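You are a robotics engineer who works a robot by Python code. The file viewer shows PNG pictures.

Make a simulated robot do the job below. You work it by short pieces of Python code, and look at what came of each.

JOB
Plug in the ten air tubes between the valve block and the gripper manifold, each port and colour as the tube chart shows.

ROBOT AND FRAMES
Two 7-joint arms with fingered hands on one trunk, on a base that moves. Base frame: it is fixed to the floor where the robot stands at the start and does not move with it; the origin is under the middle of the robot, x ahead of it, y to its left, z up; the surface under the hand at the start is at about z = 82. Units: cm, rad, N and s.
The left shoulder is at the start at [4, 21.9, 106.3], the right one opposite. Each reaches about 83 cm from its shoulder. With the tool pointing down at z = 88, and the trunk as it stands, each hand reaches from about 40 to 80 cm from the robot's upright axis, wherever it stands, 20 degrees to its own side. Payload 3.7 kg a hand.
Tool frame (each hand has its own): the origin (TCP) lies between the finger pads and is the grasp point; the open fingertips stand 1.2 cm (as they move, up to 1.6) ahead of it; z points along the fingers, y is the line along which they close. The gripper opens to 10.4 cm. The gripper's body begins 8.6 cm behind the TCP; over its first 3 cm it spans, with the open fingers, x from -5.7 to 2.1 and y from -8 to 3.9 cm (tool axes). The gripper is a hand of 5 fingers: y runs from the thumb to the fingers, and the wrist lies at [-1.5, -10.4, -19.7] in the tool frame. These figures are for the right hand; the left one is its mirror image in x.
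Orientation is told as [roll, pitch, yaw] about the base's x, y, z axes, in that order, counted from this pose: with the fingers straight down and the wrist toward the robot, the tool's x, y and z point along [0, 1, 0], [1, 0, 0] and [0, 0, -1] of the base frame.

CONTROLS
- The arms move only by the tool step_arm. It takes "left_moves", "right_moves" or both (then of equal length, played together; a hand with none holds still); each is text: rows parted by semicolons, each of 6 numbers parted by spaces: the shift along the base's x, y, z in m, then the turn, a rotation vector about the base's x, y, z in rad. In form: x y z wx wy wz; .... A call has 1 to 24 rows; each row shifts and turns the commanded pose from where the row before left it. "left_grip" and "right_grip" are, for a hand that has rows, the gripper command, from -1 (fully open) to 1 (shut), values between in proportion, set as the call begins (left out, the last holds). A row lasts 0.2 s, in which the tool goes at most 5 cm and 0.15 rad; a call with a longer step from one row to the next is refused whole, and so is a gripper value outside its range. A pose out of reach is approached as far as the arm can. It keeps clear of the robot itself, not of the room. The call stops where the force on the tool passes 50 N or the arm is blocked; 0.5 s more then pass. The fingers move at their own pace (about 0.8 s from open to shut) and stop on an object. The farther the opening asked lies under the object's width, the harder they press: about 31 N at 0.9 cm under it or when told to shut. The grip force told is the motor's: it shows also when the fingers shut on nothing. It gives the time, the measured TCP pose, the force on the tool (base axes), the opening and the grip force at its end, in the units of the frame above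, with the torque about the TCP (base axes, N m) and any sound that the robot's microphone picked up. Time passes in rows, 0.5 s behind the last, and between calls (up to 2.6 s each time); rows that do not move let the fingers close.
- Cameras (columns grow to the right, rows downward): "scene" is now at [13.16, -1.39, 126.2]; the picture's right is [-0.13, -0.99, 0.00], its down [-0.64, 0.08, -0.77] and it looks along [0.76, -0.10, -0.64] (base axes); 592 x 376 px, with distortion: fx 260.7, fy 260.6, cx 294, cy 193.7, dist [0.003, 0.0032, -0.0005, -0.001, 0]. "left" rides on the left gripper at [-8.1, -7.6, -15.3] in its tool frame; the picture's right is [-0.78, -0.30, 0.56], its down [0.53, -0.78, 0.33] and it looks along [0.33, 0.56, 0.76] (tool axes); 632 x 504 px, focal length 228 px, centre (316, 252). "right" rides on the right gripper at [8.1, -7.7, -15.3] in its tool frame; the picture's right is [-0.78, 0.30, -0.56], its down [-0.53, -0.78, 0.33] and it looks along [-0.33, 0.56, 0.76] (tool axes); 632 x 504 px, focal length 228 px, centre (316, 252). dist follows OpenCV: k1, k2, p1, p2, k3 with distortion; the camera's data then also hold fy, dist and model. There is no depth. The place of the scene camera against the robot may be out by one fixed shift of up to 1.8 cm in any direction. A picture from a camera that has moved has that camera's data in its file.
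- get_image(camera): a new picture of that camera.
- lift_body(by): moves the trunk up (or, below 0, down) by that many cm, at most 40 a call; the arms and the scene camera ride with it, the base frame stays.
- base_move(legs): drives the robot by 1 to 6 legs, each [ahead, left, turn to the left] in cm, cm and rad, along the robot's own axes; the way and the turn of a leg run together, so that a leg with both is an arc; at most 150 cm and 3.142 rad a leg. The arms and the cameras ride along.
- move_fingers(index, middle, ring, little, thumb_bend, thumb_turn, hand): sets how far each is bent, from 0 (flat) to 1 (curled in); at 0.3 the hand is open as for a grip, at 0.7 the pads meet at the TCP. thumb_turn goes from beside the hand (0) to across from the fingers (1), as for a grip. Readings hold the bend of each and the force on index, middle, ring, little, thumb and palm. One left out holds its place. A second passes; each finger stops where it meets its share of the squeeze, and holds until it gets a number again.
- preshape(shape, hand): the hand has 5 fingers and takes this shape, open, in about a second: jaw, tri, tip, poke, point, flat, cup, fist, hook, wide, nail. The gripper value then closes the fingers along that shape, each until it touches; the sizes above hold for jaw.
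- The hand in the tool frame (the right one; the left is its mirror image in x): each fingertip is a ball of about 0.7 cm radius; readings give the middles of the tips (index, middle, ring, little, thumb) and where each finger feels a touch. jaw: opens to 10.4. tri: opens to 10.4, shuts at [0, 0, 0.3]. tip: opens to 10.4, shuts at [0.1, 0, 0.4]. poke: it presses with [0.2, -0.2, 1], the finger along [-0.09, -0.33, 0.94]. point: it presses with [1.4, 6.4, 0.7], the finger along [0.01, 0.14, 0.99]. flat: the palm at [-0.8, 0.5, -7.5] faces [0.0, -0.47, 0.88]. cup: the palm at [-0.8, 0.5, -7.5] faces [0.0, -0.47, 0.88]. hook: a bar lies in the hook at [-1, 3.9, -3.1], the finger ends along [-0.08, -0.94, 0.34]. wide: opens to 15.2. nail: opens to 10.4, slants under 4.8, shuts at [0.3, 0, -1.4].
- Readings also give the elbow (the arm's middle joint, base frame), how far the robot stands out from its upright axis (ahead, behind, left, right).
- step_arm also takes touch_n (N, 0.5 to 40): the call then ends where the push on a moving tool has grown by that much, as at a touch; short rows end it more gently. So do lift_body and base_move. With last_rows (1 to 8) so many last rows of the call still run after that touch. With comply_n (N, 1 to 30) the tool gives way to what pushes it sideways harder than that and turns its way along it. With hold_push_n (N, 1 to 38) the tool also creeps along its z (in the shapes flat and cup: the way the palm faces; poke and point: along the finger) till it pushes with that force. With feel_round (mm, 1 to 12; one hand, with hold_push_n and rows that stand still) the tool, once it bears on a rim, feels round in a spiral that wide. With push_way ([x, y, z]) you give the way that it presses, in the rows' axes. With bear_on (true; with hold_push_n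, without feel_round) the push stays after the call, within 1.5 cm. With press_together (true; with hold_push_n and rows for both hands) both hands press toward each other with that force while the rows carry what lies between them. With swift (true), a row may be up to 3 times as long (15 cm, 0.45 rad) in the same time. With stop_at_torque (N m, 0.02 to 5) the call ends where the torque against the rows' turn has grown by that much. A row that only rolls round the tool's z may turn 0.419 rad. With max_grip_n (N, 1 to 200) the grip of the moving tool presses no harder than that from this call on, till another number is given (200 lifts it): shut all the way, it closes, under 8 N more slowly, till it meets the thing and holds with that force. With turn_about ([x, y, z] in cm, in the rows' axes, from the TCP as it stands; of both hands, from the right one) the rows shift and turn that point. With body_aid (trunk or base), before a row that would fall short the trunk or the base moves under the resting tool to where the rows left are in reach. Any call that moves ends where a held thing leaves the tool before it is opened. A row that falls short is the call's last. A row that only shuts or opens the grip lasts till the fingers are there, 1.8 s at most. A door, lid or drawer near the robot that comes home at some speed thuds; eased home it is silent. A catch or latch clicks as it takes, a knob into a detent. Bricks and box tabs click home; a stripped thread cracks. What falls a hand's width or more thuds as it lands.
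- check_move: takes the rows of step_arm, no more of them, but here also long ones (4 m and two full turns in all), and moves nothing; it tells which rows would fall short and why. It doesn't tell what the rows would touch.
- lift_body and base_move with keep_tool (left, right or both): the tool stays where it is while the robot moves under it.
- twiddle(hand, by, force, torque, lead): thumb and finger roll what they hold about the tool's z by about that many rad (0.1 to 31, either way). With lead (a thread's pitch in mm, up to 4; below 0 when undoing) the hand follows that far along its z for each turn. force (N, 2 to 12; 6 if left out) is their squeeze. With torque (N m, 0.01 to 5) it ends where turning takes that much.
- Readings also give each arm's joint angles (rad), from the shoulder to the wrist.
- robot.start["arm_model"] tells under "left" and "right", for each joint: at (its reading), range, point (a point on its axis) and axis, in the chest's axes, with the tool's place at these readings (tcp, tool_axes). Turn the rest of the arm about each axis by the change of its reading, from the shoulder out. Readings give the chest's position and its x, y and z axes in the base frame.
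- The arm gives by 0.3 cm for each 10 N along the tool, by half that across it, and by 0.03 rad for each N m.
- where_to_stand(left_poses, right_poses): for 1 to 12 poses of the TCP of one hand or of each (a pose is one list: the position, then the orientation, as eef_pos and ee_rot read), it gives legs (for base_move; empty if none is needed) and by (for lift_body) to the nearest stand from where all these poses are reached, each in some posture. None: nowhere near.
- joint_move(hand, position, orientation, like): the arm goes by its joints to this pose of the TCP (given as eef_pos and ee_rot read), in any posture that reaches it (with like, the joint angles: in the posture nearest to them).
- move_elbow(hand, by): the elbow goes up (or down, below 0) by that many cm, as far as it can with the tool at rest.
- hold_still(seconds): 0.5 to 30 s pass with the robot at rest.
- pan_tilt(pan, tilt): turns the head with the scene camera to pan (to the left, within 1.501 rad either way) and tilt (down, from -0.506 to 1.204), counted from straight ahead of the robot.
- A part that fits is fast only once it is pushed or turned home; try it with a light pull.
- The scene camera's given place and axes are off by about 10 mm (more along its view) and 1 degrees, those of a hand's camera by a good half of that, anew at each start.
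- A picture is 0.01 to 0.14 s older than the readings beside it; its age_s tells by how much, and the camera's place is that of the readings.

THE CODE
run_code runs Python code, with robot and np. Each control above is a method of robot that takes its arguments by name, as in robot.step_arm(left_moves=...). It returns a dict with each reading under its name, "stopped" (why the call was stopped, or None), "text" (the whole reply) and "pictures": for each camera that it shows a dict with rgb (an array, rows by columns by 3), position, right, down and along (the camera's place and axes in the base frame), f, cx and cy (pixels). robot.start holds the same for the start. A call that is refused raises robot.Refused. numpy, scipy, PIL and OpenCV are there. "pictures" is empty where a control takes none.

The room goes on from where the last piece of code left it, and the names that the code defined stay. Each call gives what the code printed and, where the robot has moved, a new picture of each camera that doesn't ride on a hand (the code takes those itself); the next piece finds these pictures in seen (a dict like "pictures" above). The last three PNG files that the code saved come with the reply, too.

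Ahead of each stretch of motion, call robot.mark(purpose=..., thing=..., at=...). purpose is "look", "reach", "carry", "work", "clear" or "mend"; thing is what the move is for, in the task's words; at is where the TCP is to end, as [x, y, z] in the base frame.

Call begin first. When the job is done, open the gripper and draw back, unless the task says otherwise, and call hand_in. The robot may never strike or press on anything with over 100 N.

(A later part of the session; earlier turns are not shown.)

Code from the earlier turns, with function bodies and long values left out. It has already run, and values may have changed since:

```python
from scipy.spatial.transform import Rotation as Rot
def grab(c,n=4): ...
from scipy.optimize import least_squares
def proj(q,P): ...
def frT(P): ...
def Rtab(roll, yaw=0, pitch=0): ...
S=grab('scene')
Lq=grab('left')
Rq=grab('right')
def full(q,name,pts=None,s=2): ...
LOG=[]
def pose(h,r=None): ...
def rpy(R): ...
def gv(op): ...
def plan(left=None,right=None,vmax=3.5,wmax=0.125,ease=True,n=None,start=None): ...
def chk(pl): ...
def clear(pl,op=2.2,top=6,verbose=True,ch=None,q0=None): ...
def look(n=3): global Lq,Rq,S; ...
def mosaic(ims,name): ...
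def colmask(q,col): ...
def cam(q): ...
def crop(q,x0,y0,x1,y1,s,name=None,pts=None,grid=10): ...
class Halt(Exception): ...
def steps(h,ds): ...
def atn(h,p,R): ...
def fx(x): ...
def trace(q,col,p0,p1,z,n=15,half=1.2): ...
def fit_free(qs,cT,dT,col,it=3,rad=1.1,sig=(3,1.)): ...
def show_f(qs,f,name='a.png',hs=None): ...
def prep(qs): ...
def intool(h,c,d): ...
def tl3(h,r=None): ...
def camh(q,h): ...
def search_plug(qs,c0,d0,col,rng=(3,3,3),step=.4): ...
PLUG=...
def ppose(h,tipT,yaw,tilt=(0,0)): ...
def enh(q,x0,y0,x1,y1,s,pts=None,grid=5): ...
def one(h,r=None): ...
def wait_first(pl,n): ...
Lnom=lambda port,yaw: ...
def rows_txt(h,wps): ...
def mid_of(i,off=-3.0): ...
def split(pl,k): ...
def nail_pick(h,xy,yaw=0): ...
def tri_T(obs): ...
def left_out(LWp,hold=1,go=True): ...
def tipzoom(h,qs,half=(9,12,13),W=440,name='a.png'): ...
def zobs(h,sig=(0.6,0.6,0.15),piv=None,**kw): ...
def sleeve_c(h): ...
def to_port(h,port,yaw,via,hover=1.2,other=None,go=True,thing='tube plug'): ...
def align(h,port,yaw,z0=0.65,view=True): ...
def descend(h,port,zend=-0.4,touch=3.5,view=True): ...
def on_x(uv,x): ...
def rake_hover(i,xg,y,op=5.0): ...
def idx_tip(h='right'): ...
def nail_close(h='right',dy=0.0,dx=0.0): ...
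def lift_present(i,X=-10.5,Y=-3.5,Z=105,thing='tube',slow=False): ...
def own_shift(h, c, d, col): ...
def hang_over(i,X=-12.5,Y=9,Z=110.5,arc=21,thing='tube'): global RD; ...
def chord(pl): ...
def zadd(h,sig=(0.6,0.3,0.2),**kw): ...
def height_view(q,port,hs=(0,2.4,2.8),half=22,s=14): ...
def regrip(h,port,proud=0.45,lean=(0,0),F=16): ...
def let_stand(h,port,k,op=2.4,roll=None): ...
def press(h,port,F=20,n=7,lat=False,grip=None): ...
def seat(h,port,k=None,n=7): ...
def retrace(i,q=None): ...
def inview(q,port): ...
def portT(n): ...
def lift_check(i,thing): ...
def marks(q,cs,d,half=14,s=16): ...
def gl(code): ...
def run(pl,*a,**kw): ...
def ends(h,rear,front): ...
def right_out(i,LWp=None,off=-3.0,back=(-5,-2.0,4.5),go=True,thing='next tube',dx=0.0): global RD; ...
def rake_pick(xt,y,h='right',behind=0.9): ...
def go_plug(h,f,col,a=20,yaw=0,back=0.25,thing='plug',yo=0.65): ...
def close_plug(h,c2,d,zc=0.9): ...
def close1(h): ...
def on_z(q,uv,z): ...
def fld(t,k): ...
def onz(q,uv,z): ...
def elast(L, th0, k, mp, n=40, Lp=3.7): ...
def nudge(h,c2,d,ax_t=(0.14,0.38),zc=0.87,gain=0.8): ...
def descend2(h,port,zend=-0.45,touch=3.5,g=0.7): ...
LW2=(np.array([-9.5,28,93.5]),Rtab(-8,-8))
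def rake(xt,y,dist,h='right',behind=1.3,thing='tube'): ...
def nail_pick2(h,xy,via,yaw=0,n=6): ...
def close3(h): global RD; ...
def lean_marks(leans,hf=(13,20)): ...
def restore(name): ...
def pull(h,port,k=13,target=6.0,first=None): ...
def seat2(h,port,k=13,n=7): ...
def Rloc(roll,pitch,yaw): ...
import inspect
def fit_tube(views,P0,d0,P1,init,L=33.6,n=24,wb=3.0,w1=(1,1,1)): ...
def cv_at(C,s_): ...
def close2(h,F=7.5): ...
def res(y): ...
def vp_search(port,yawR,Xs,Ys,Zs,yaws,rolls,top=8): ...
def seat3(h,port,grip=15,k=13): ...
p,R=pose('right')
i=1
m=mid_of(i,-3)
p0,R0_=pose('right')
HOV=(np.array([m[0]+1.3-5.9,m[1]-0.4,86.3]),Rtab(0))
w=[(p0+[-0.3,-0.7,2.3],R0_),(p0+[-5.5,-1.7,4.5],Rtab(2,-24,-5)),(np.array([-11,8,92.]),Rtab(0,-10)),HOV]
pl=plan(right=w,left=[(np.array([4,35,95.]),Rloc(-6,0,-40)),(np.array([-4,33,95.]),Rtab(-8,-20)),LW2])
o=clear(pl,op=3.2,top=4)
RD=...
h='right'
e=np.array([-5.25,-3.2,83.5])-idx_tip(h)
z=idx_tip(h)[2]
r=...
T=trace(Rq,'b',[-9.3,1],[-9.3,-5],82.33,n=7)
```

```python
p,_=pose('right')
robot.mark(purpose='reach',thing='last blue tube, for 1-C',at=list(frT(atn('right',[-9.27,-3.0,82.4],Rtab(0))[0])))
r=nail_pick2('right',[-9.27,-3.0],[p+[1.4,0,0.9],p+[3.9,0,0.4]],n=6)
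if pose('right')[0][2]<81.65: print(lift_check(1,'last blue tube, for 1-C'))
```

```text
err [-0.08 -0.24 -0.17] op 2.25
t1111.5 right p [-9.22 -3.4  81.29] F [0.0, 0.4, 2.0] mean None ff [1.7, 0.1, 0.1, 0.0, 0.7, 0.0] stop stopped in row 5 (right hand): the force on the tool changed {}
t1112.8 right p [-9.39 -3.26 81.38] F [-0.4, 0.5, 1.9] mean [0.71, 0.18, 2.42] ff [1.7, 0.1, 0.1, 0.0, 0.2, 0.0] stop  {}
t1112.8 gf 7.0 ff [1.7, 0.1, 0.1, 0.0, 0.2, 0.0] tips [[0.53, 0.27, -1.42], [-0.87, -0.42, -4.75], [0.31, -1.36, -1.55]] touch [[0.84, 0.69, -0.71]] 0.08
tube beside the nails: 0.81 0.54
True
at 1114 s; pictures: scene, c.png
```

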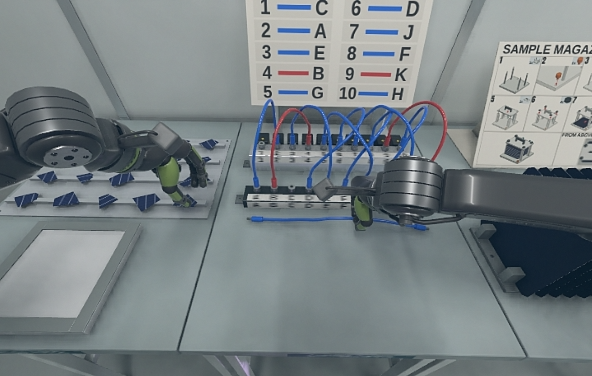

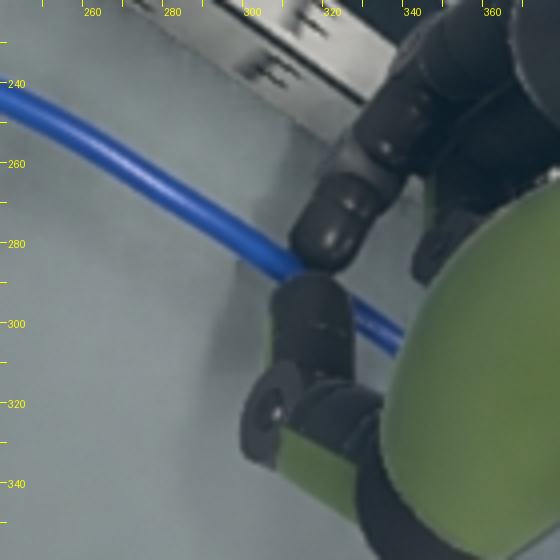

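```python
src=inspect.getsource(lift_present).replace('def lift_present','def lift_present2').replace('p[0]+0.5','p[0]-1.5')
exec(src)
f=lift_present2(1,X=-12,Y=4.5,thing='blue tube for 1-C')
```

```text
rows 9 [((4.3, 'idip', 0), ('r', 'man')), ((4.5, 'tip2', 0), ('r', 'table')), ((5.0, 'elbow', 0), ('r', 'stack'))] LR (11.6, 'cam/cam', 9) {'left': array([0.  , 0.31]), 'right': array([0.  , 0.42])}
t1116.7 right p [-12.18   4.35 103.57] F [0.7, -0.1, -0.3] mean [0.02, -0.2, 0.52] ff [0.0, 0.0, 0.0, 0.0, 0.0, 0.0] stop  {}
(array([-11.98,  18.35,  90.27]), np.float64(7.0922568783014155))
(array([-12.04,  18.3 ,  90.34]), array([-0.02,  0.51, -0.86]), 0.06559226088265561)
at 1121 s; pictures: scene, a.png
```

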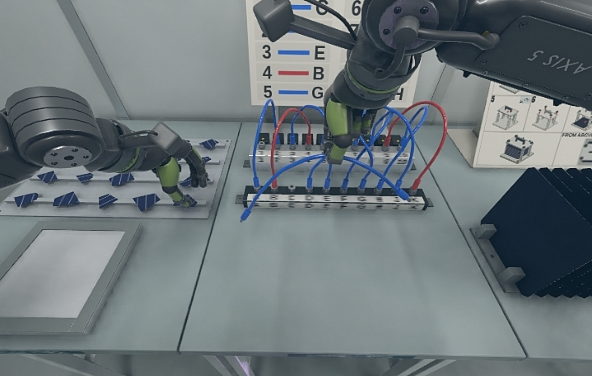

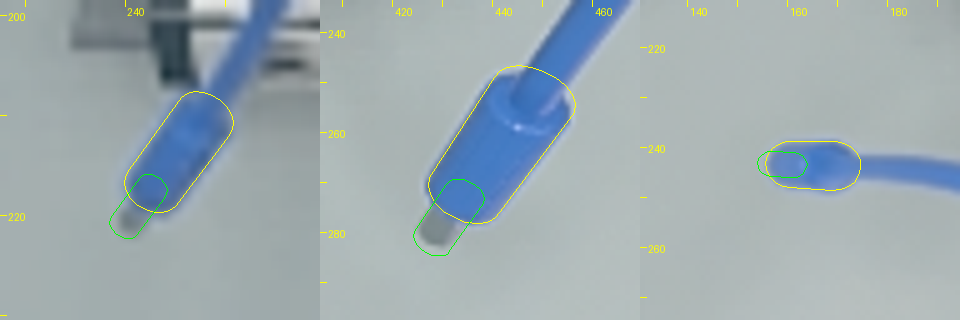

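```python
c2,d2=go_plug('left',(f[0]+0.12*f[1],f[1],0),'b',a=19,yaw=-3,back=0.55,yo=0.45,thing='left plug of the blue tube for 1-C')
```

```text
[-12.47  17.94  91.05] [11.9   2.32 -1.61]
rows 6 [((1.3, 'cam/tip2', 6), 'LR'), ((7.6, 'mdip', 1), ('l', 'solar')), ((7.9, 'mdip', 6), ('l', 'table'))] LR (1.3, 'cam/tip2', 6) {'left': array([0.  , 0.25]), 'right': array([0.  , 0.53])}
t1122.9 left p [-12.5   17.68  90.95] F [-0.1, -0.3, -0.1] mean None ff [0.0, 0.1, 0.0, 0.1, 0.0, 0.1] stop  {}
own cam shift px 1.0 -0.6 score 1.13 tool [-0.09  0.01  0.03]
centre [0.44 0.48 0.85] dir [0.32 0.   0.95]; axis at z=.35: [0.27 0.48], -0.53 from centre; a=18.9
at 1123 s; pictures: scene, a.png
```

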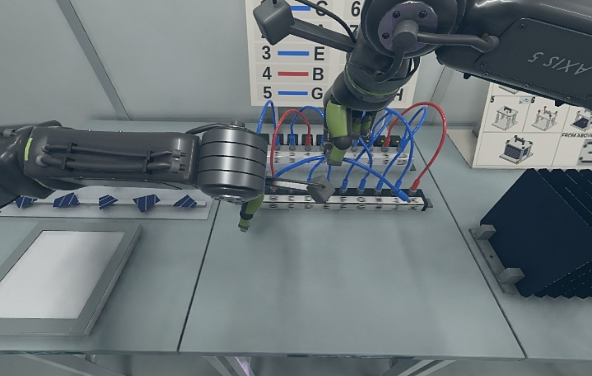

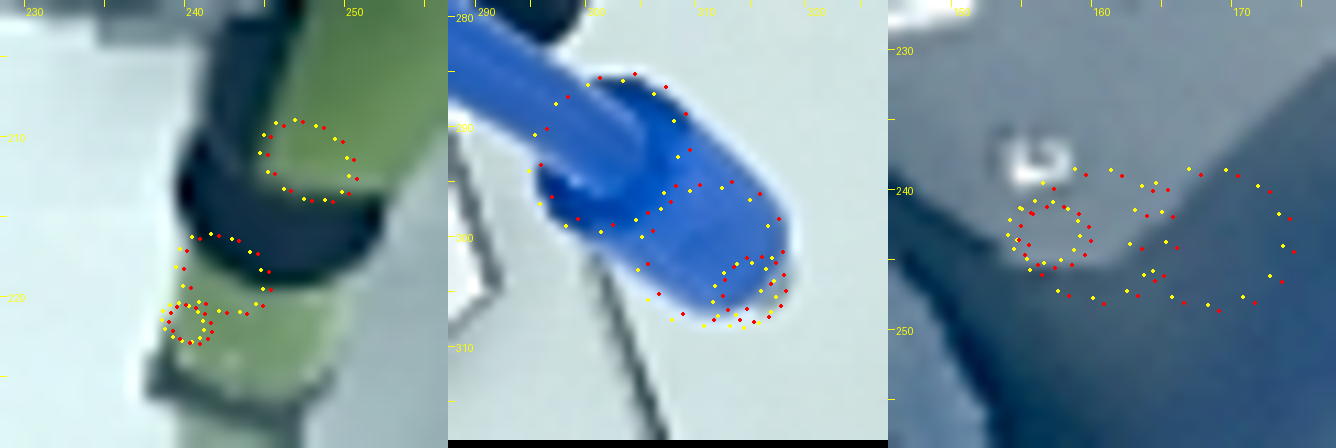

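```python
p,R=pose('left'); run(steps('left',[R@np.array([0.15,0.1,0.0])]),show=False); print(intool('left',c2,d2)); close2('left',10)
```

```text
centre [0.21 0.27 0.66] dir [0.33 0.   0.95]; axis at z=.35: [0.1  0.27], -0.33 from centre; a=19.0
t1126.0 gf 9.9 ff [6.1, 5.5, 0.1, 0.1, 9.0, 0.0] tips [[-0.75, 0.72, 0.37], [0.95, 0.68, 0.42], [-0.09, -1.05, 0.2]] touch [[-0.52, 0.25, 0.37], [0.48, 0.28, 0.67], [0.03, -0.52, 0.25]]
sleeve at [-0.01  0.03  0.43]
scene x0,y0 233 216 s 24 offX 0 pred [242.2 225.3] -> picture [232. 234.]
right x0,y0 145 235 s 15 offX 432 pred [158.8 248.8] -> picture [646. 214.]
left x0,y0 303 286 s 10 offX 852 pred [325.  307.6] -> picture [1077.  221.]
at 1130 s; pictures: scene, a.png
```

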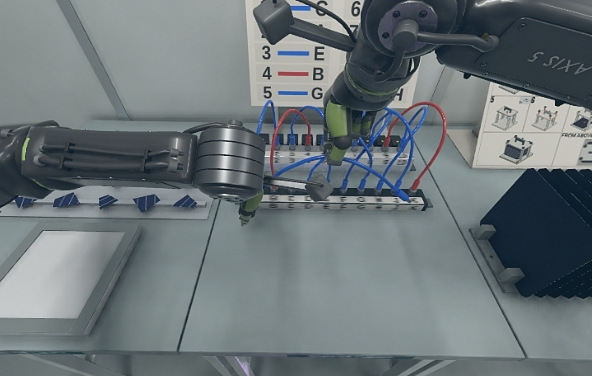

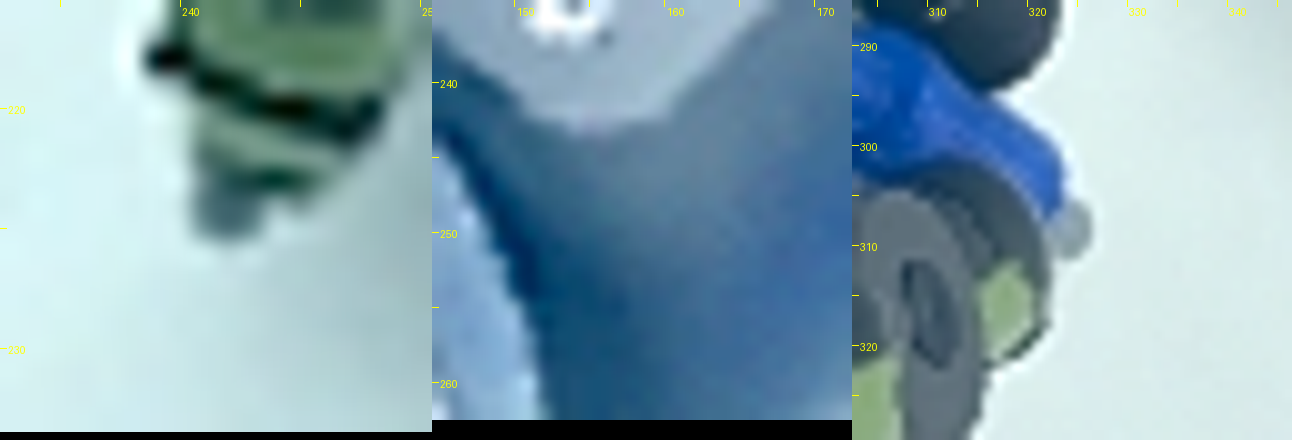

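```python
zobs('left',scene=(228,208,0.5),left=(1062,226,0.5),sig=(0.6,0.6,0.25))
f=hang_over(1,X=-13.5,Y=17,arc=21,thing='blue tube for 1-C')
```

```text
left tip [ 0.55 -0.12  3.13] sd [0.08 0.08 0.15] d [ 0.2  -0.05  0.98] res [-0.   1.1 -0.3 -0.3  0.1 -0.  -0.7] | world [-12.51  19.15  87.85]
rows 9 [((2.4, 'cam/tip2', 0), 'LR'), ((7.7, 'mdip', 0), ('l', 'table'))] LR (2.4, 'cam/tip2', 0) {'left': array([0.  , 0.28]), 'right': array([0.  , 0.32])}
t1135.6 gf 9.9 ff [6.1, 5.2, 0.0, 0.0, 8.7, 0.1] tips [[-1.03, 0.62, 0.46], [0.91, 0.49, 0.43], [0.01, -1.04, 0.31]] touch [[-0.73, 0.54, 0.0], [0.44, 0.26, 0.88], [0.0, -0.54, 0.27]]
rows 8 [((7.7, 'fa3', 8), ('r', 'stack')), ((9.0, 'itip', 0), ('r', 'table'))] LR (9.0, 'cam/cam', 0) {'left': array([0.  , 0.39]), 'right': array([0.  , 0.31])}
t1140.5 gf 9.9 ff [9.3, 6.9, 0.1, 0.1, 8.2, 0.0] tips [[-0.99, 0.79, 0.51], [0.87, -0.19, 0.1], [-0.11, -0.69, 0.25]] touch [[-0.63, 0.61, 0.27], [0.28, 0.1, 0.26], [-0.13, -0.34, 0.28]]
(array([-15.9,   1.6,  89.9]), np.float64(2.993762769711149))
(array([-12.47,   0.81,  85.09]), array([ 0.32,  0.05, -0.95]), 0.2552256677390248)
scene x0,y0 217 126 s 15 offX 0 pred [231.  139.9] -> picture [217. 217.]
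left x0,y0 305 291 s 12 offX 420 pred [323.4 309.5] -> picture [647. 228.]
at 1149 s; pictures: scene, a.png, b.png
```

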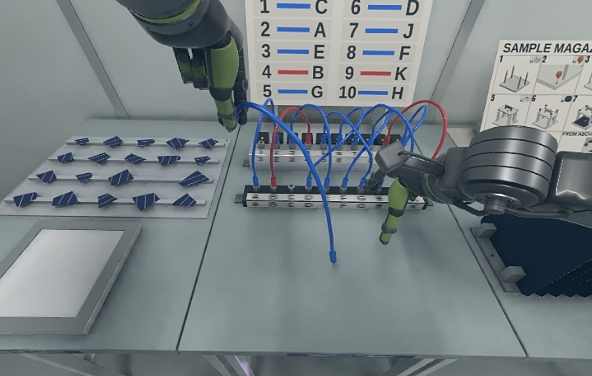

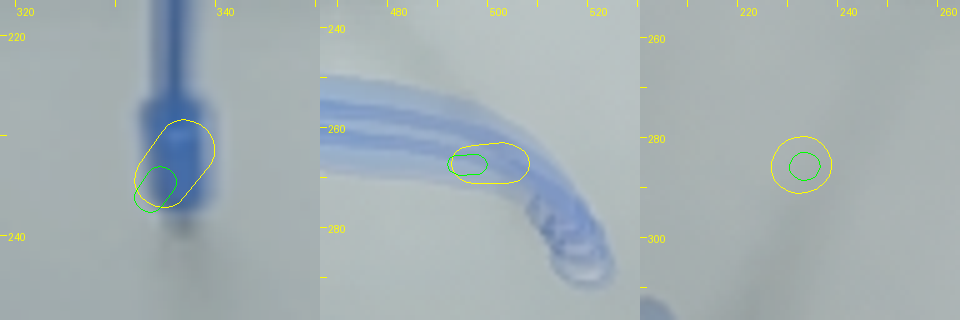

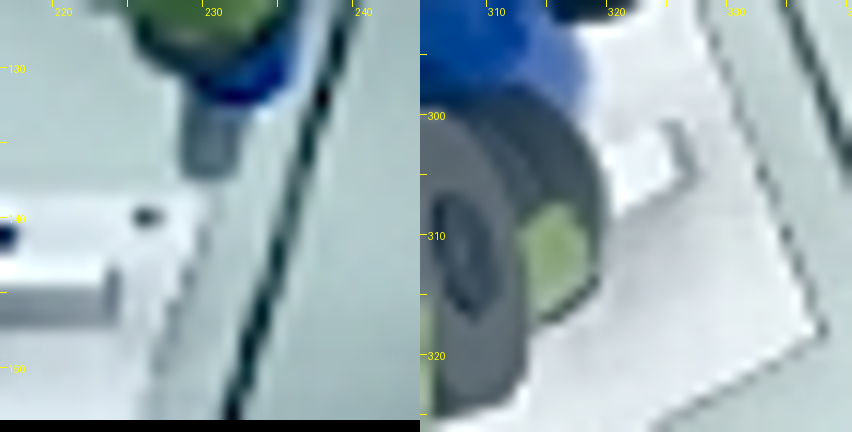

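```python
r=robot.hold_still(seconds=1.0); RD=r; LOG.append(r['text']); print(tl3('left'))
look(2); prep([S,Lq,Rq])
d0=np.array([0,-0.15,-0.98])
o=search_plug([S,Lq,Rq],np.array([-17,1.5,87.5]),d0,'b',rng=(5,3,2.4)); print(o)
f=fit_free([S,Lq,Rq],o[0],d0,'b'); print(f); show_f([S,Lq,Rq],f,'a.png')
mosaic([enh(S,205,100,275,170,9),enh(Lq,280,250,400,340,6)],'b.png')
```

```text
t1152.7 gf 10.1 ff [10.9, 11.1, 0.0, 0.1, 9.2, 0.0] tips [[-1.09, 0.75, 0.52], [0.91, -0.36, -0.02], [-0.05, -0.6, 0.21]] touch [[-0.71, 0.7, 0.14], [0.46, 0.07, 0.17], [0.06, -0.38, 0.16]]
(array([-19.2,   2.9,  86.3]), np.float64(5.317062788842758))
(array([-19.41,   2.92,  87.01]), array([-0.06, -0.15, -0.99]), 0.10104277030206647)
at 1155 s; pictures: scene, a.png, b.png
```

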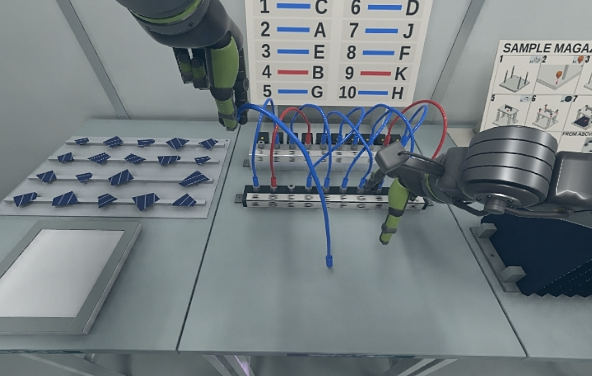

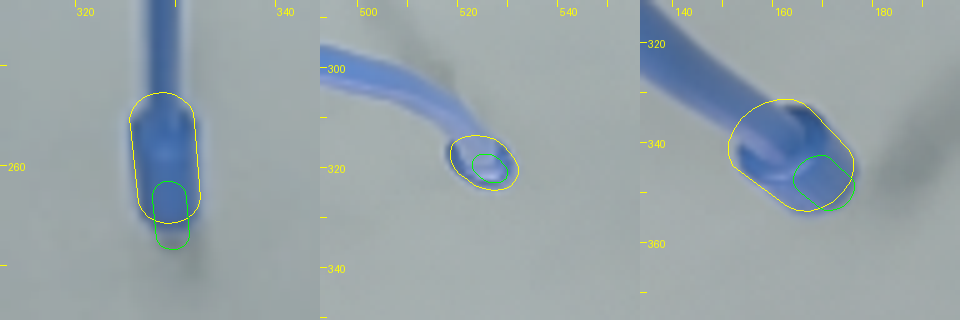

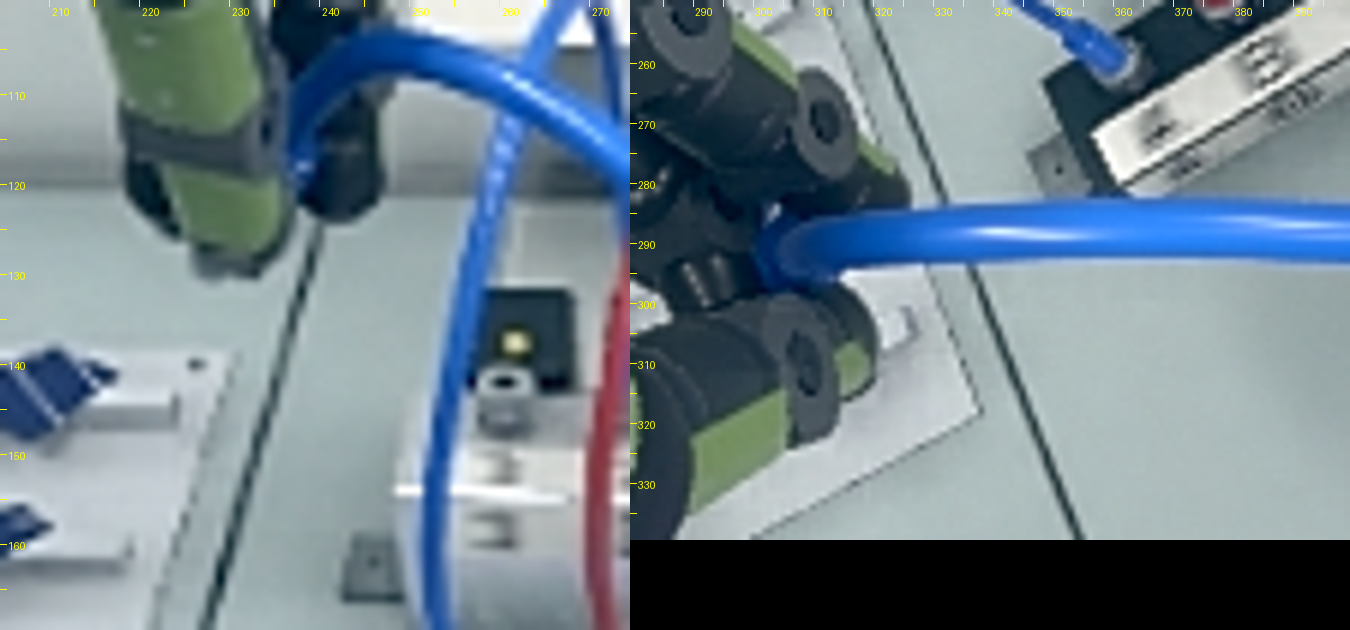

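```python
c2,d2=go_plug('right',(f[0]+0.27*f[1]+[-0.1,0,0],f[1],0),'b',a=19,yaw=3,back=0.55,yo=0.45,thing='right plug of the blue tube for 1-C'); print(tl3('left'))
```

```text
[-19.92   2.96  87.67] [10.27  3.59  2.45]
rows 8 [((3.6, 'mdip', 6), ('r', 'table')), ((4.9, 'elbow', 7), ('r', 'stack')), ((9.4, 'mdip', 0), ('r', 'man'))] LR (12.1, 'tip2/cam', 8) {'left': array([0.  , 0.38]), 'right': array([0.  , 0.13])}
t1160.3 right p [-19.88   3.01  87.55] F [-0.2, 0.9, 0.9] mean None ff [0.0, 0.1, 0.0, 0.1, 0.0, 0.0] stop  {}
own cam shift px -1.0 1.4 score 1.18 tool [ 0.04 -0.16  0.01]
centre [-0.24  0.25  0.76] dir [-0.32  0.    0.95]; axis at z=.35: [-0.1   0.24], -0.43 from centre; a=18.9
t1160.3 gf 9.9 ff [10.9, 11.2, 0.0, 0.1, 9.6, 0.0] tips [[-1.09, 0.75, 0.52], [0.91, -0.36, -0.02], [0.01, -0.67, 0.19]] touch [[-0.68, 0.63, 0.12], [0.39, 0.08, 0.19], [0.05, -0.37, 0.25]]
at 1160 s; pictures: scene, a.png
```

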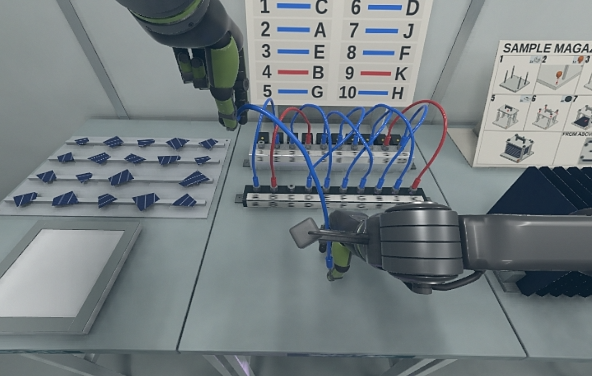

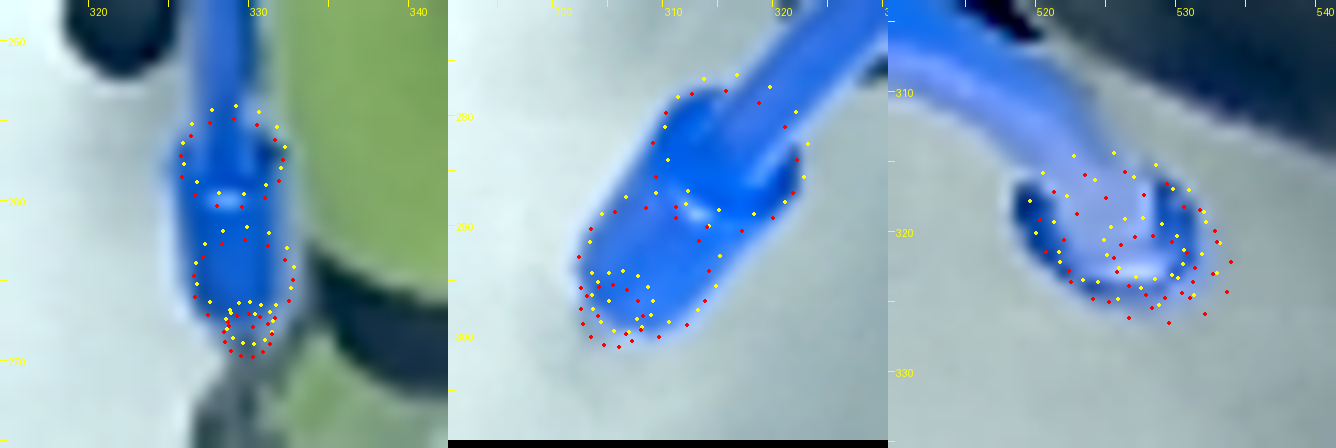

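```python
close2('right',10); print(tl3('left'))
```

```text
t1163.7 gf 4.5 ff [0.5, 5.1, 0.1, 0.1, 7.0, 0.0] tips [[0.74, -0.2, 0.32], [-0.89, 0.45, 0.55], [0.12, -1.46, 0.31]] touch [[0.44, -0.4, 0.12], [-0.48, 0.12, 0.72], [0.08, -0.79, 0.33]]
sleeve at [-0.09 -0.27  0.39]
scene x0,y0 318 262 s 24 offX 0 pred [327.2 271. ] -> picture [233. 229.]
left x0,y0 512 313 s 15 offX 432 pred [526.3 327.2] -> picture [654. 221.]
right x0,y0 276 278 s 10 offX 852 pred [298.1 299.7] -> picture [1078.  222.]
t1163.7 gf 9.9 ff [10.9, 11.3, 0.1, 0.0, 9.8, 0.0] tips [[-1.09, 0.75, 0.52], [0.91, -0.36, -0.02], [0.01, -0.67, 0.19]] touch [[-0.61, 0.73, 0.21], [0.37, 0.08, 0.28], [0.03, -0.4, 0.24]]
at 1167 s; pictures: scene, a.png
```

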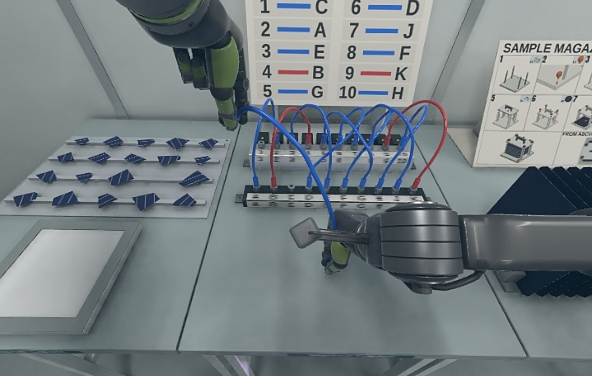

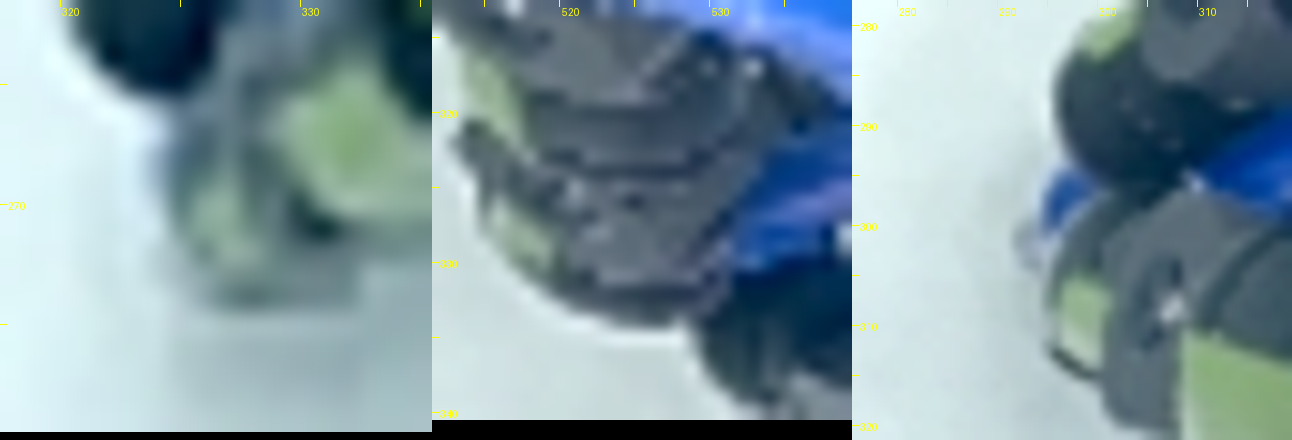

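```python
p,R=pose('right')
robot.mark(purpose='mend',thing='grip on the right plug of the blue tube for 1-C',at=list(frT(p)))
r=run(wait_first(steps('right',[R@np.array([-0.17,-0.2,-0.08])]),1),hold=2,show=False,right_grip=gv(3.0)); print(intool('right',c2,d2))
look(2); prep([S,Lq,Rq]); c3=own_shift('right',c2,d2,'b'); print(intool('right',c3,d2)); marks(Rq,[c2,c3],d2,20,11).save('b.png'); print(tl3('left'))
```

```text
centre [-0.07  0.4   0.75] dir [-0.32  0.    0.95]; axis at z=.35: [0.06 0.4 ], -0.42 from centre; a=18.9
own cam shift px -4.2 2.2 score 1.13 tool [ 0.26 -0.34  0.09]
centre [0.18 0.06 0.84] dir [-0.32  0.    0.95]; axis at z=.35: [0.35 0.05], -0.52 from centre; a=18.9
t1169.1 gf 10.3 ff [10.8, 11.3, 0.1, 0.1, 9.8, 0.0] tips [[-1.09, 0.75, 0.52], [0.91, -0.36, -0.02], [0.01, -0.67, 0.19]] touch [[-0.62, 0.72, 0.18], [0.43, 0.16, 0.19], [0.15, -0.23, 0.24]]
at 1169 s; pictures: scene, b.png
```

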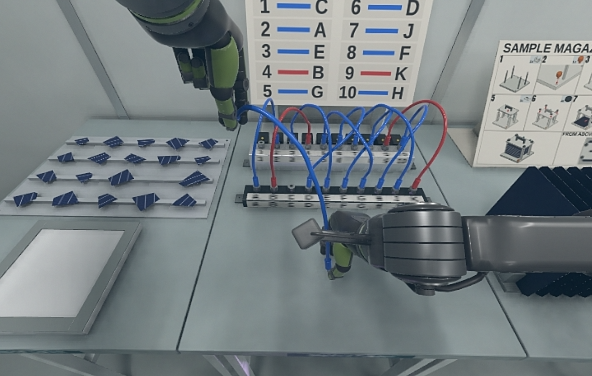

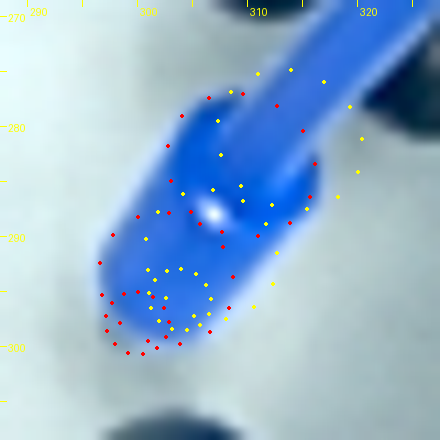

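```python
cs=[]
for k in range(3):
    Rq=grab('right',1); Rq['RD']=RD; prep([Rq]); colmask(Rq,'b'); cs.append(own_shift('right',c2,d2,'b')); print(intool('right',cs[-1],d2))
c3=np.mean(cs,0)
```

```text
own cam shift px -4.2 2.2 score 1.13 tool [ 0.26 -0.34  0.09]
centre [0.18 0.06 0.84] dir [-0.32  0.    0.95]; axis at z=.35: [0.35 0.05], -0.52 from centre; a=18.9
own cam shift px -4.2 2.2 score 1.13 tool [ 0.26 -0.34  0.09]
centre [0.18 0.06 0.84] dir [-0.32  0.    0.95]; axis at z=.35: [0.35 0.05], -0.52 from centre; a=18.9
own cam shift px -4.2 2.6 score 1.14 tool [ 0.25 -0.37  0.08]
centre [0.17 0.02 0.83] dir [-0.32  0.    0.95]; axis at z=.35: [0.34 0.02], -0.51 from centre; a=18.9
at 1169 s; pictures: none, as the robot has not moved
```

```python
p,R=pose('right'); run(steps('right',[R@np.array([0.24,-0.33,-0.05])]),show=False); print(intool('right',c3,d2)); close2('right',10); print(tl3('left'))
```

```text
centre [-0.08  0.42  0.96] dir [-0.32  0.    0.95]; axis at z=.35: [0.13 0.42], -0.64 from centre; a=18.9
t1172.3 gf 10.2 ff [7.2, 3.7, 0.1, 0.0, 7.2, 0.0] tips [[0.99, 0.96, 0.39], [-0.94, 0.1, 0.17], [-0.17, -0.65, 0.18]] touch [[0.6, 0.72, 0.29], [-0.41, 0.14, 0.4], [0.03, -0.21, 0.28]]
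sleeve at [0.14 0.35 0.32]
scene x0,y0 318 264 s 24 offX 0 pred [327.2 273.5] -> picture [233. 239.]
left x0,y0 515 317 s 15 offX 432 pred [529.4 331.4] -> picture [656. 223.]
right x0,y0 276 278 s 10 offX 852 pred [297.8 300. ] -> picture [1075.  225.]
t1172.3 gf 10.3 ff [11.0, 11.2, 0.1, 0.1, 9.9, 0.0] tips [[-1.11, 0.82, 0.59], [0.91, -0.36, -0.02], [0.01, -0.67, 0.19]] touch [[-0.74, 0.69, 0.25], [0.35, 0.1, 0.22], [0.12, -0.27, 0.18]]
at 1176 s; pictures: scene, a.png
```

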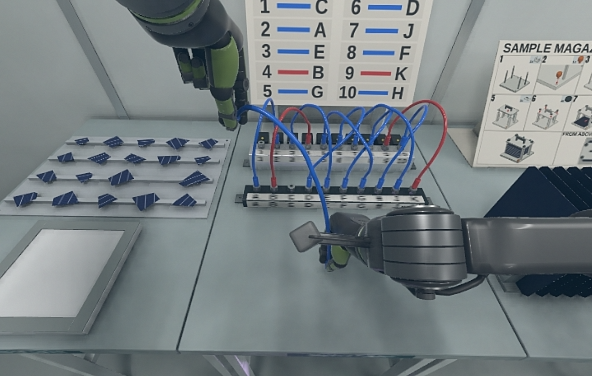

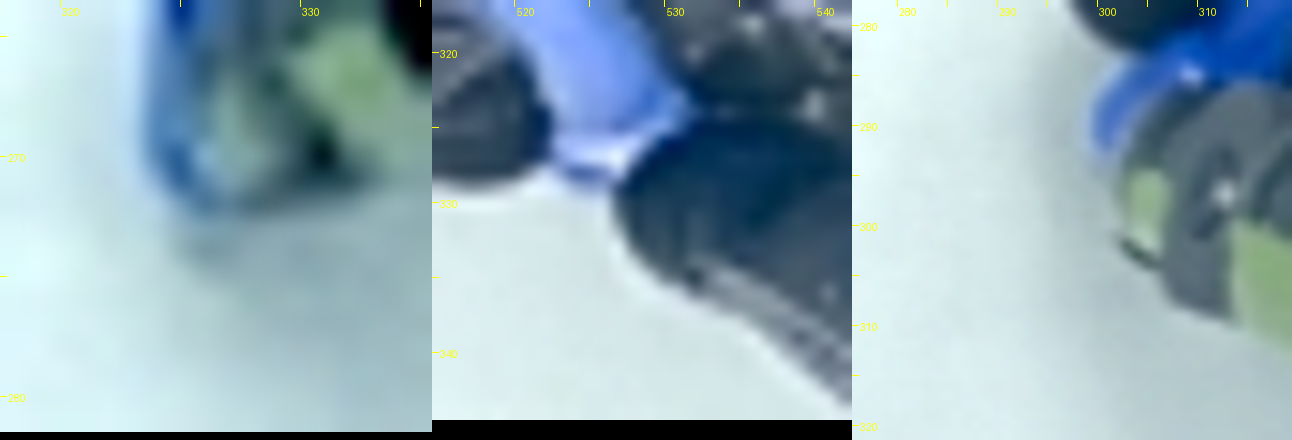

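```python
zobs('right',scene=(203,245,0.6),right=(1115,178,1.0))
mosaic([enh(S,215,112,245,142,20),enh(Lq,290,275,330,315,15)],'a.png')
piv=np.array([-0.17,0.33,0.2]); p,R=pose('left')
def res(y):
    dd=np.array([y[0],y[1],1.]); dd/=np.linalg.norm(dd); L=y[2]
    tip=p+R@(piv+dd*L); rear=p+R@(piv+dd*(L-3.5))
    return np.r_[(proj(cam(S),frT(tip))[0]-[226.8,127.3])/0.5,(proj(camh(Lq,'left'),frT(rear))[0]-[306.5,290.5])/1.2,(L-2.9)/0.2]
o=least_squares(res,[0.5,0.5,3.0]); dd=np.r_[o.x[:2],1]; dd/=np.linalg.norm(dd); print(dd,o.x[2],np.round(o.fun,1),np.degrees(np.arccos(dd[2])))
PLUG['left']={'tip':piv+o.x[2]*dd,'d':dd,'piv':piv}
for yaw in (-20,0,20,40,60):
    pA=ppose('left',portT(1)+[0,0,1.0],yaw); RWP=ppose('right',[-3.8,9.8,89.3],-15,tilt=(-0.12,0))
    pl=plan(left=[(np.array([-2,25,105.]),Rtab(-15,yaw/2,10)),(pA[0]+[-3,3,5],pA[1]),pA],right=[(np.array([-12,5,93.]),Rtab(10,-5)),RWP])
    print(yaw,np.round(rpy(pA[1]))); clear(pl,top=3)
```

```text
right tip [-0.58  0.27  3.35] sd [0.09 0.11 0.15] d [-0.23 -0.02  0.97] res [ 2.2 -3.2 -3.   1.5 -0.1  0.6  0.3] | world [-20.36   3.07  84.28]
[0.54 0.22 0.81] 2.231855524331059 [-0.3  1.2  1.3  1.8 -3.3] 35.585102648656836
-20 [-33.  13. -24.]
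rows 13 [((1.3, 'mdip', 13), ('l', 'vports')), ((1.4, 'rmcp', 13), ('l', 'chart')), ((1.9, 'mdip', 13), ('l', 'sol'))] LR (7.0, 'fa3/cam', 13) {'left': array([0.95, 0.  ]), 'right': array([0.  , 0.16])}
0 [-33.  13.  -4.]
rows 13 [((1.3, 'mdip', 13), ('l', 'vports')), ((1.9, 'mdip', 13), ('l', 'sol')), ((2.7, 'imcp', 13), ('l', 'chart'))] LR (12.0, 'fa1/cam', 13) {'left': array([0.  , 0.38]), 'right': array([0.  , 0.16])}
20 [-33.  13.  16.]
rows 13 [((1.3, 'mdip', 13), ('l', 'vports')), ((2.0, 'mdip', 13), ('l', 'sol')), ((2.8, 'mdip', 13), ('l', 'valve'))] LR (9.1, 'wrist/cam', 13) {'left': array([0.  , 0.38]), 'right': array([0.  , 0.16])}
40 [-33.  13.  36.]
rows 13 [((1.3, 'mdip', 13), ('l', 'vports')), ((2.2, 'mdip', 13), ('l', 'sol')), ((2.8, 'mdip', 13), ('l', 'valve'))] LR (4.3, 'wrist/cam', 13) {'left': array([0.  , 0.38]), 'right': array([0.  , 0.16])}
60 [-33.  13.  56.]
rows 14 [((0.8, 'wrist/cam', 14), 'LR'), ((1.3, 'mdip', 14), ('l', 'vports')), ((2.4, 'mdip', 14), ('l', 'sol'))] LR (0.8, 'wrist/cam', 14) {'left': array([0.  , 0.38]), 'right': array([0.  , 0.16])}
at 1176 s; pictures: a.png
```

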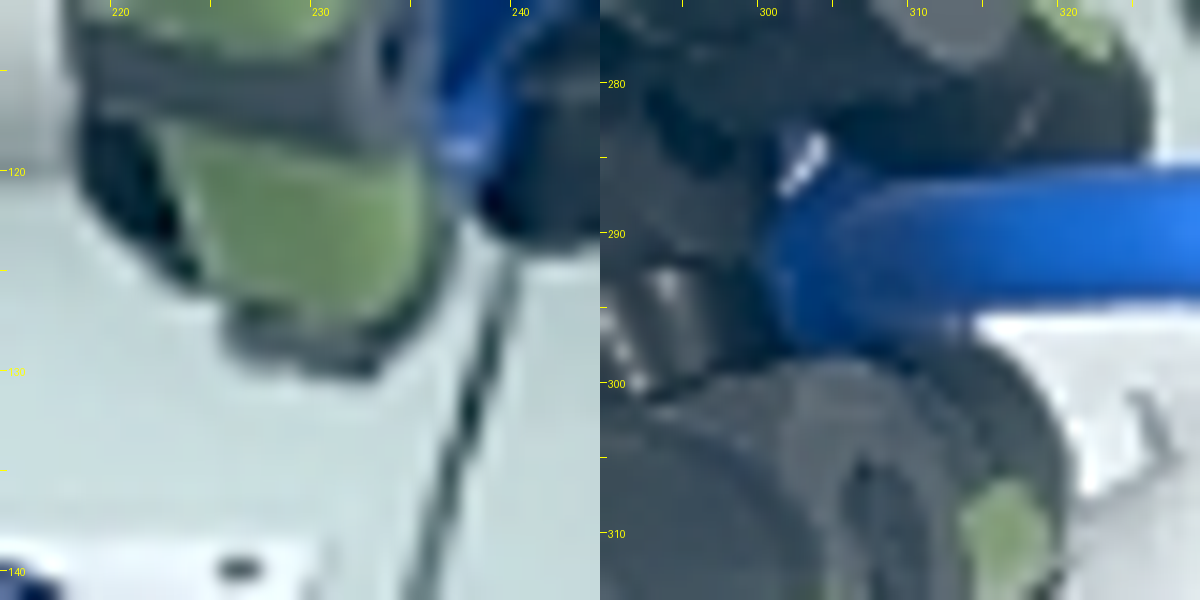

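```python
dd=np.array([0.47,0.45,0.76]); dd/=np.linalg.norm(dd); PLUG['left']={'tip':piv+2.8*dd,'d':dd,'piv':piv}
PLUG['right']['tip']=np.array([-0.45,0.2,3.35]); PLUG['right']['d']=(PLUG['right']['tip']-PLUG['right']['piv']); PLUG['right']['d']/=np.linalg.norm(PLUG['right']['d'])
for yaw in (15,30,42):
  for ry,yy in ((-15,9.8),(-3,9.3)):
    pA=ppose('left',portT(1)+[0,0,1.6],yaw); RWP=ppose('right',[-3.5,yy,89.3],ry,tilt=(-0.12,0))
    mid=Rot.from_rotvec(0.5*Rot.from_matrix(pA[1]@pose('left')[1].T).as_rotvec()).as_matrix()@pose('left')[1]
    pl=plan(left=[(np.array([-1,23,107.]),mid),(pA[0]+[-2,3.5,7],pA[1]),pA],right=[(np.array([-13,6,94.]),Rtab(10,-3)),RWP])
    print(yaw,ry,np.round(rpy(pA[1])),'rcam',RWP[0]+RWP[1]@np.array([8.1,-7.7,-15.3])); clear(pl,top=3)
```

```text
15 -15 [-32.  27.   7.] rcam [ -8.3   16.87 109.55]
rows 13 [((1.9, 'imcp', 13), ('l', 'chart')), ((2.2, 'mdip', 13), ('l', 'vports')), ((3.0, 'mdip', 13), ('l', 'sol'))] LR (9.3, 'fa2/cam', 13) {'left': array([0.  , 0.38]), 'right': array([0.  , 0.16])}
15 -3 [-32.  27.   7.] rcam [ -9.6   14.74 109.71]
rows 13 [((1.9, 'imcp', 13), ('l', 'chart')), ((2.2, 'mdip', 13), ('l', 'vports')), ((3.0, 'mdip', 13), ('l', 'sol'))] LR (11.7, 'fa2/cam', 13) {'left': array([0.  , 0.38]), 'right': array([0.  , 0.16])}
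30 -15 [-32.  27.  22.] rcam [ -8.3   16.87 109.55]
rows 13 [((2.2, 'mdip', 13), ('l', 'vports')), ((3.0, 'mdip', 13), ('l', 'sol')), ((3.2, 'elbow', 0), ('r', 'stack'))] LR (9.2, 'fa1/cam', 13) {'left': array([0.  , 0.38]), 'right': array([0.  , 0.16])}
30 -3 [-32.  27.  22.] rcam [ -9.6   14.74 109.71]
rows 13 [((2.2, 'mdip', 13), ('l', 'vports')), ((3.0, 'mdip', 13), ('l', 'sol')), ((3.2, 'elbow', 0), ('r', 'stack'))] LR (11.7, 'fa1/cam', 13) {'left': array([0.  , 0.38]), 'right': array([0.  , 0.16])}
42 -15 [-32.  27.  34.] rcam [ -8.3   16.87 109.55]
rows 13 [((2.2, 'mdip', 13), ('l', 'vports')), ((3.1, 'mdip', 13), ('l', 'sol')), ((3.2, 'elbow', 0), ('r', 'stack'))] LR (7.6, 'fa1/cam', 13) {'left': array([0.  , 0.38]), 'right': array([0.  , 0.16])}
42 -3 [-32.  27.  34.] rcam [ -9.6   14.74 109.71]
rows 13 [((2.2, 'mdip', 13), ('l', 'vports')), ((3.1, 'mdip', 13), ('l', 'sol')), ((3.2, 'elbow', 0), ('r', 'stack'))] LR (10.2, 'fa1/cam', 13) {'left': array([0.  , 0.38]), 'right': array([0.  , 0.16])}
at 1176 s; pictures: none, as the robot has not moved
```

```python
yaw=32; pA=ppose('left',portT(1)+[0,0,1.6],yaw); RWP=ppose('right',[-3.5,9.5,89.3],-8,tilt=(-0.12,0))
mid=Rot.from_rotvec(0.5*Rot.from_matrix(pA[1]@pose('left')[1].T).as_rotvec()).as_matrix()@pose('left')[1]
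r=to_port('left',1,yaw,[(np.array([-1,23,107.]),mid),(pA[0]+[-2,3.5,7],pA[1])],hover=1.6,other=[(np.array([-13,6,94.]),Rtab(10,-3)),RWP],thing='left plug of the blue tube')
tipzoom('left',[S,Rq,Lq],half=(12,20,18)); full(Rq,'b.png')
```

```text
pose [12.67 18.12 92.98] [-31.73  26.73  24.27]
rows 13 [((2.2, 'mdip', 13), ('l', 'vports')), ((3.1, 'mdip', 13), ('l', 'sol')), ((3.2, 'elbow', 0), ('r', 'stack'))] LR (10.4, 'fa1/cam', 13) {'left': array([0.  , 0.38]), 'right': array([0.  , 0.16])}
t1182.9 left p [12.62 18.18 92.96] F [0.3, 1.0, -0.5] mean None ff [11.7, 11.3, 0.1, 0.0, 9.8, 0.0] stop  {}
t1182.9 gf 9.9 ff [11.7, 11.3, 0.1, 0.0, 9.8, 0.0] tips [[-1.04, 0.8, 0.55], [0.91, -0.36, -0.02], [0.01, -0.67, 0.19]] touch [[-0.72, 0.67, 0.23], [0.36, 0.13, 0.19], [0.14, -0.27, 0.26]]
t1182.9 gf 7.6 ff [4.7, 4.2, 0.0, 0.1, 6.7, 0.0] tips [[0.92, 0.92, 0.5], [-0.85, -0.18, 0.25], [-0.1, -0.47, 0.17]] touch [[0.67, 0.77, 0.38], [-0.4, 0.04, 0.1], [-0.12, 0.03, 0.34]]
err [-0.04  0.05  1.58]
scene x0,y0 251 129 s 24 offX 0 pred [260.1 138. ] -> picture [230. 229.]
right x0,y0 251 124 s 18 offX 432 pred [263.3 136.5] -> picture [662. 234.]
left x0,y0 292 281 s 16 offX 864 pred [304.9 294.3] -> picture [1078.  221.]
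scene x0,y0 248 126 s 18 offX 0 pred [260.1 138. ] -> picture [226. 226.]
right x0,y0 243 116 s 11 offX 432 pred [263.3 136.5] -> picture [661. 231.]
left x0,y0 287 276 s 12 offX 872 pred [304.9 294.3] -> picture [1092.  226.]
at 1183 s; pictures: scene, a.png, b.png
```

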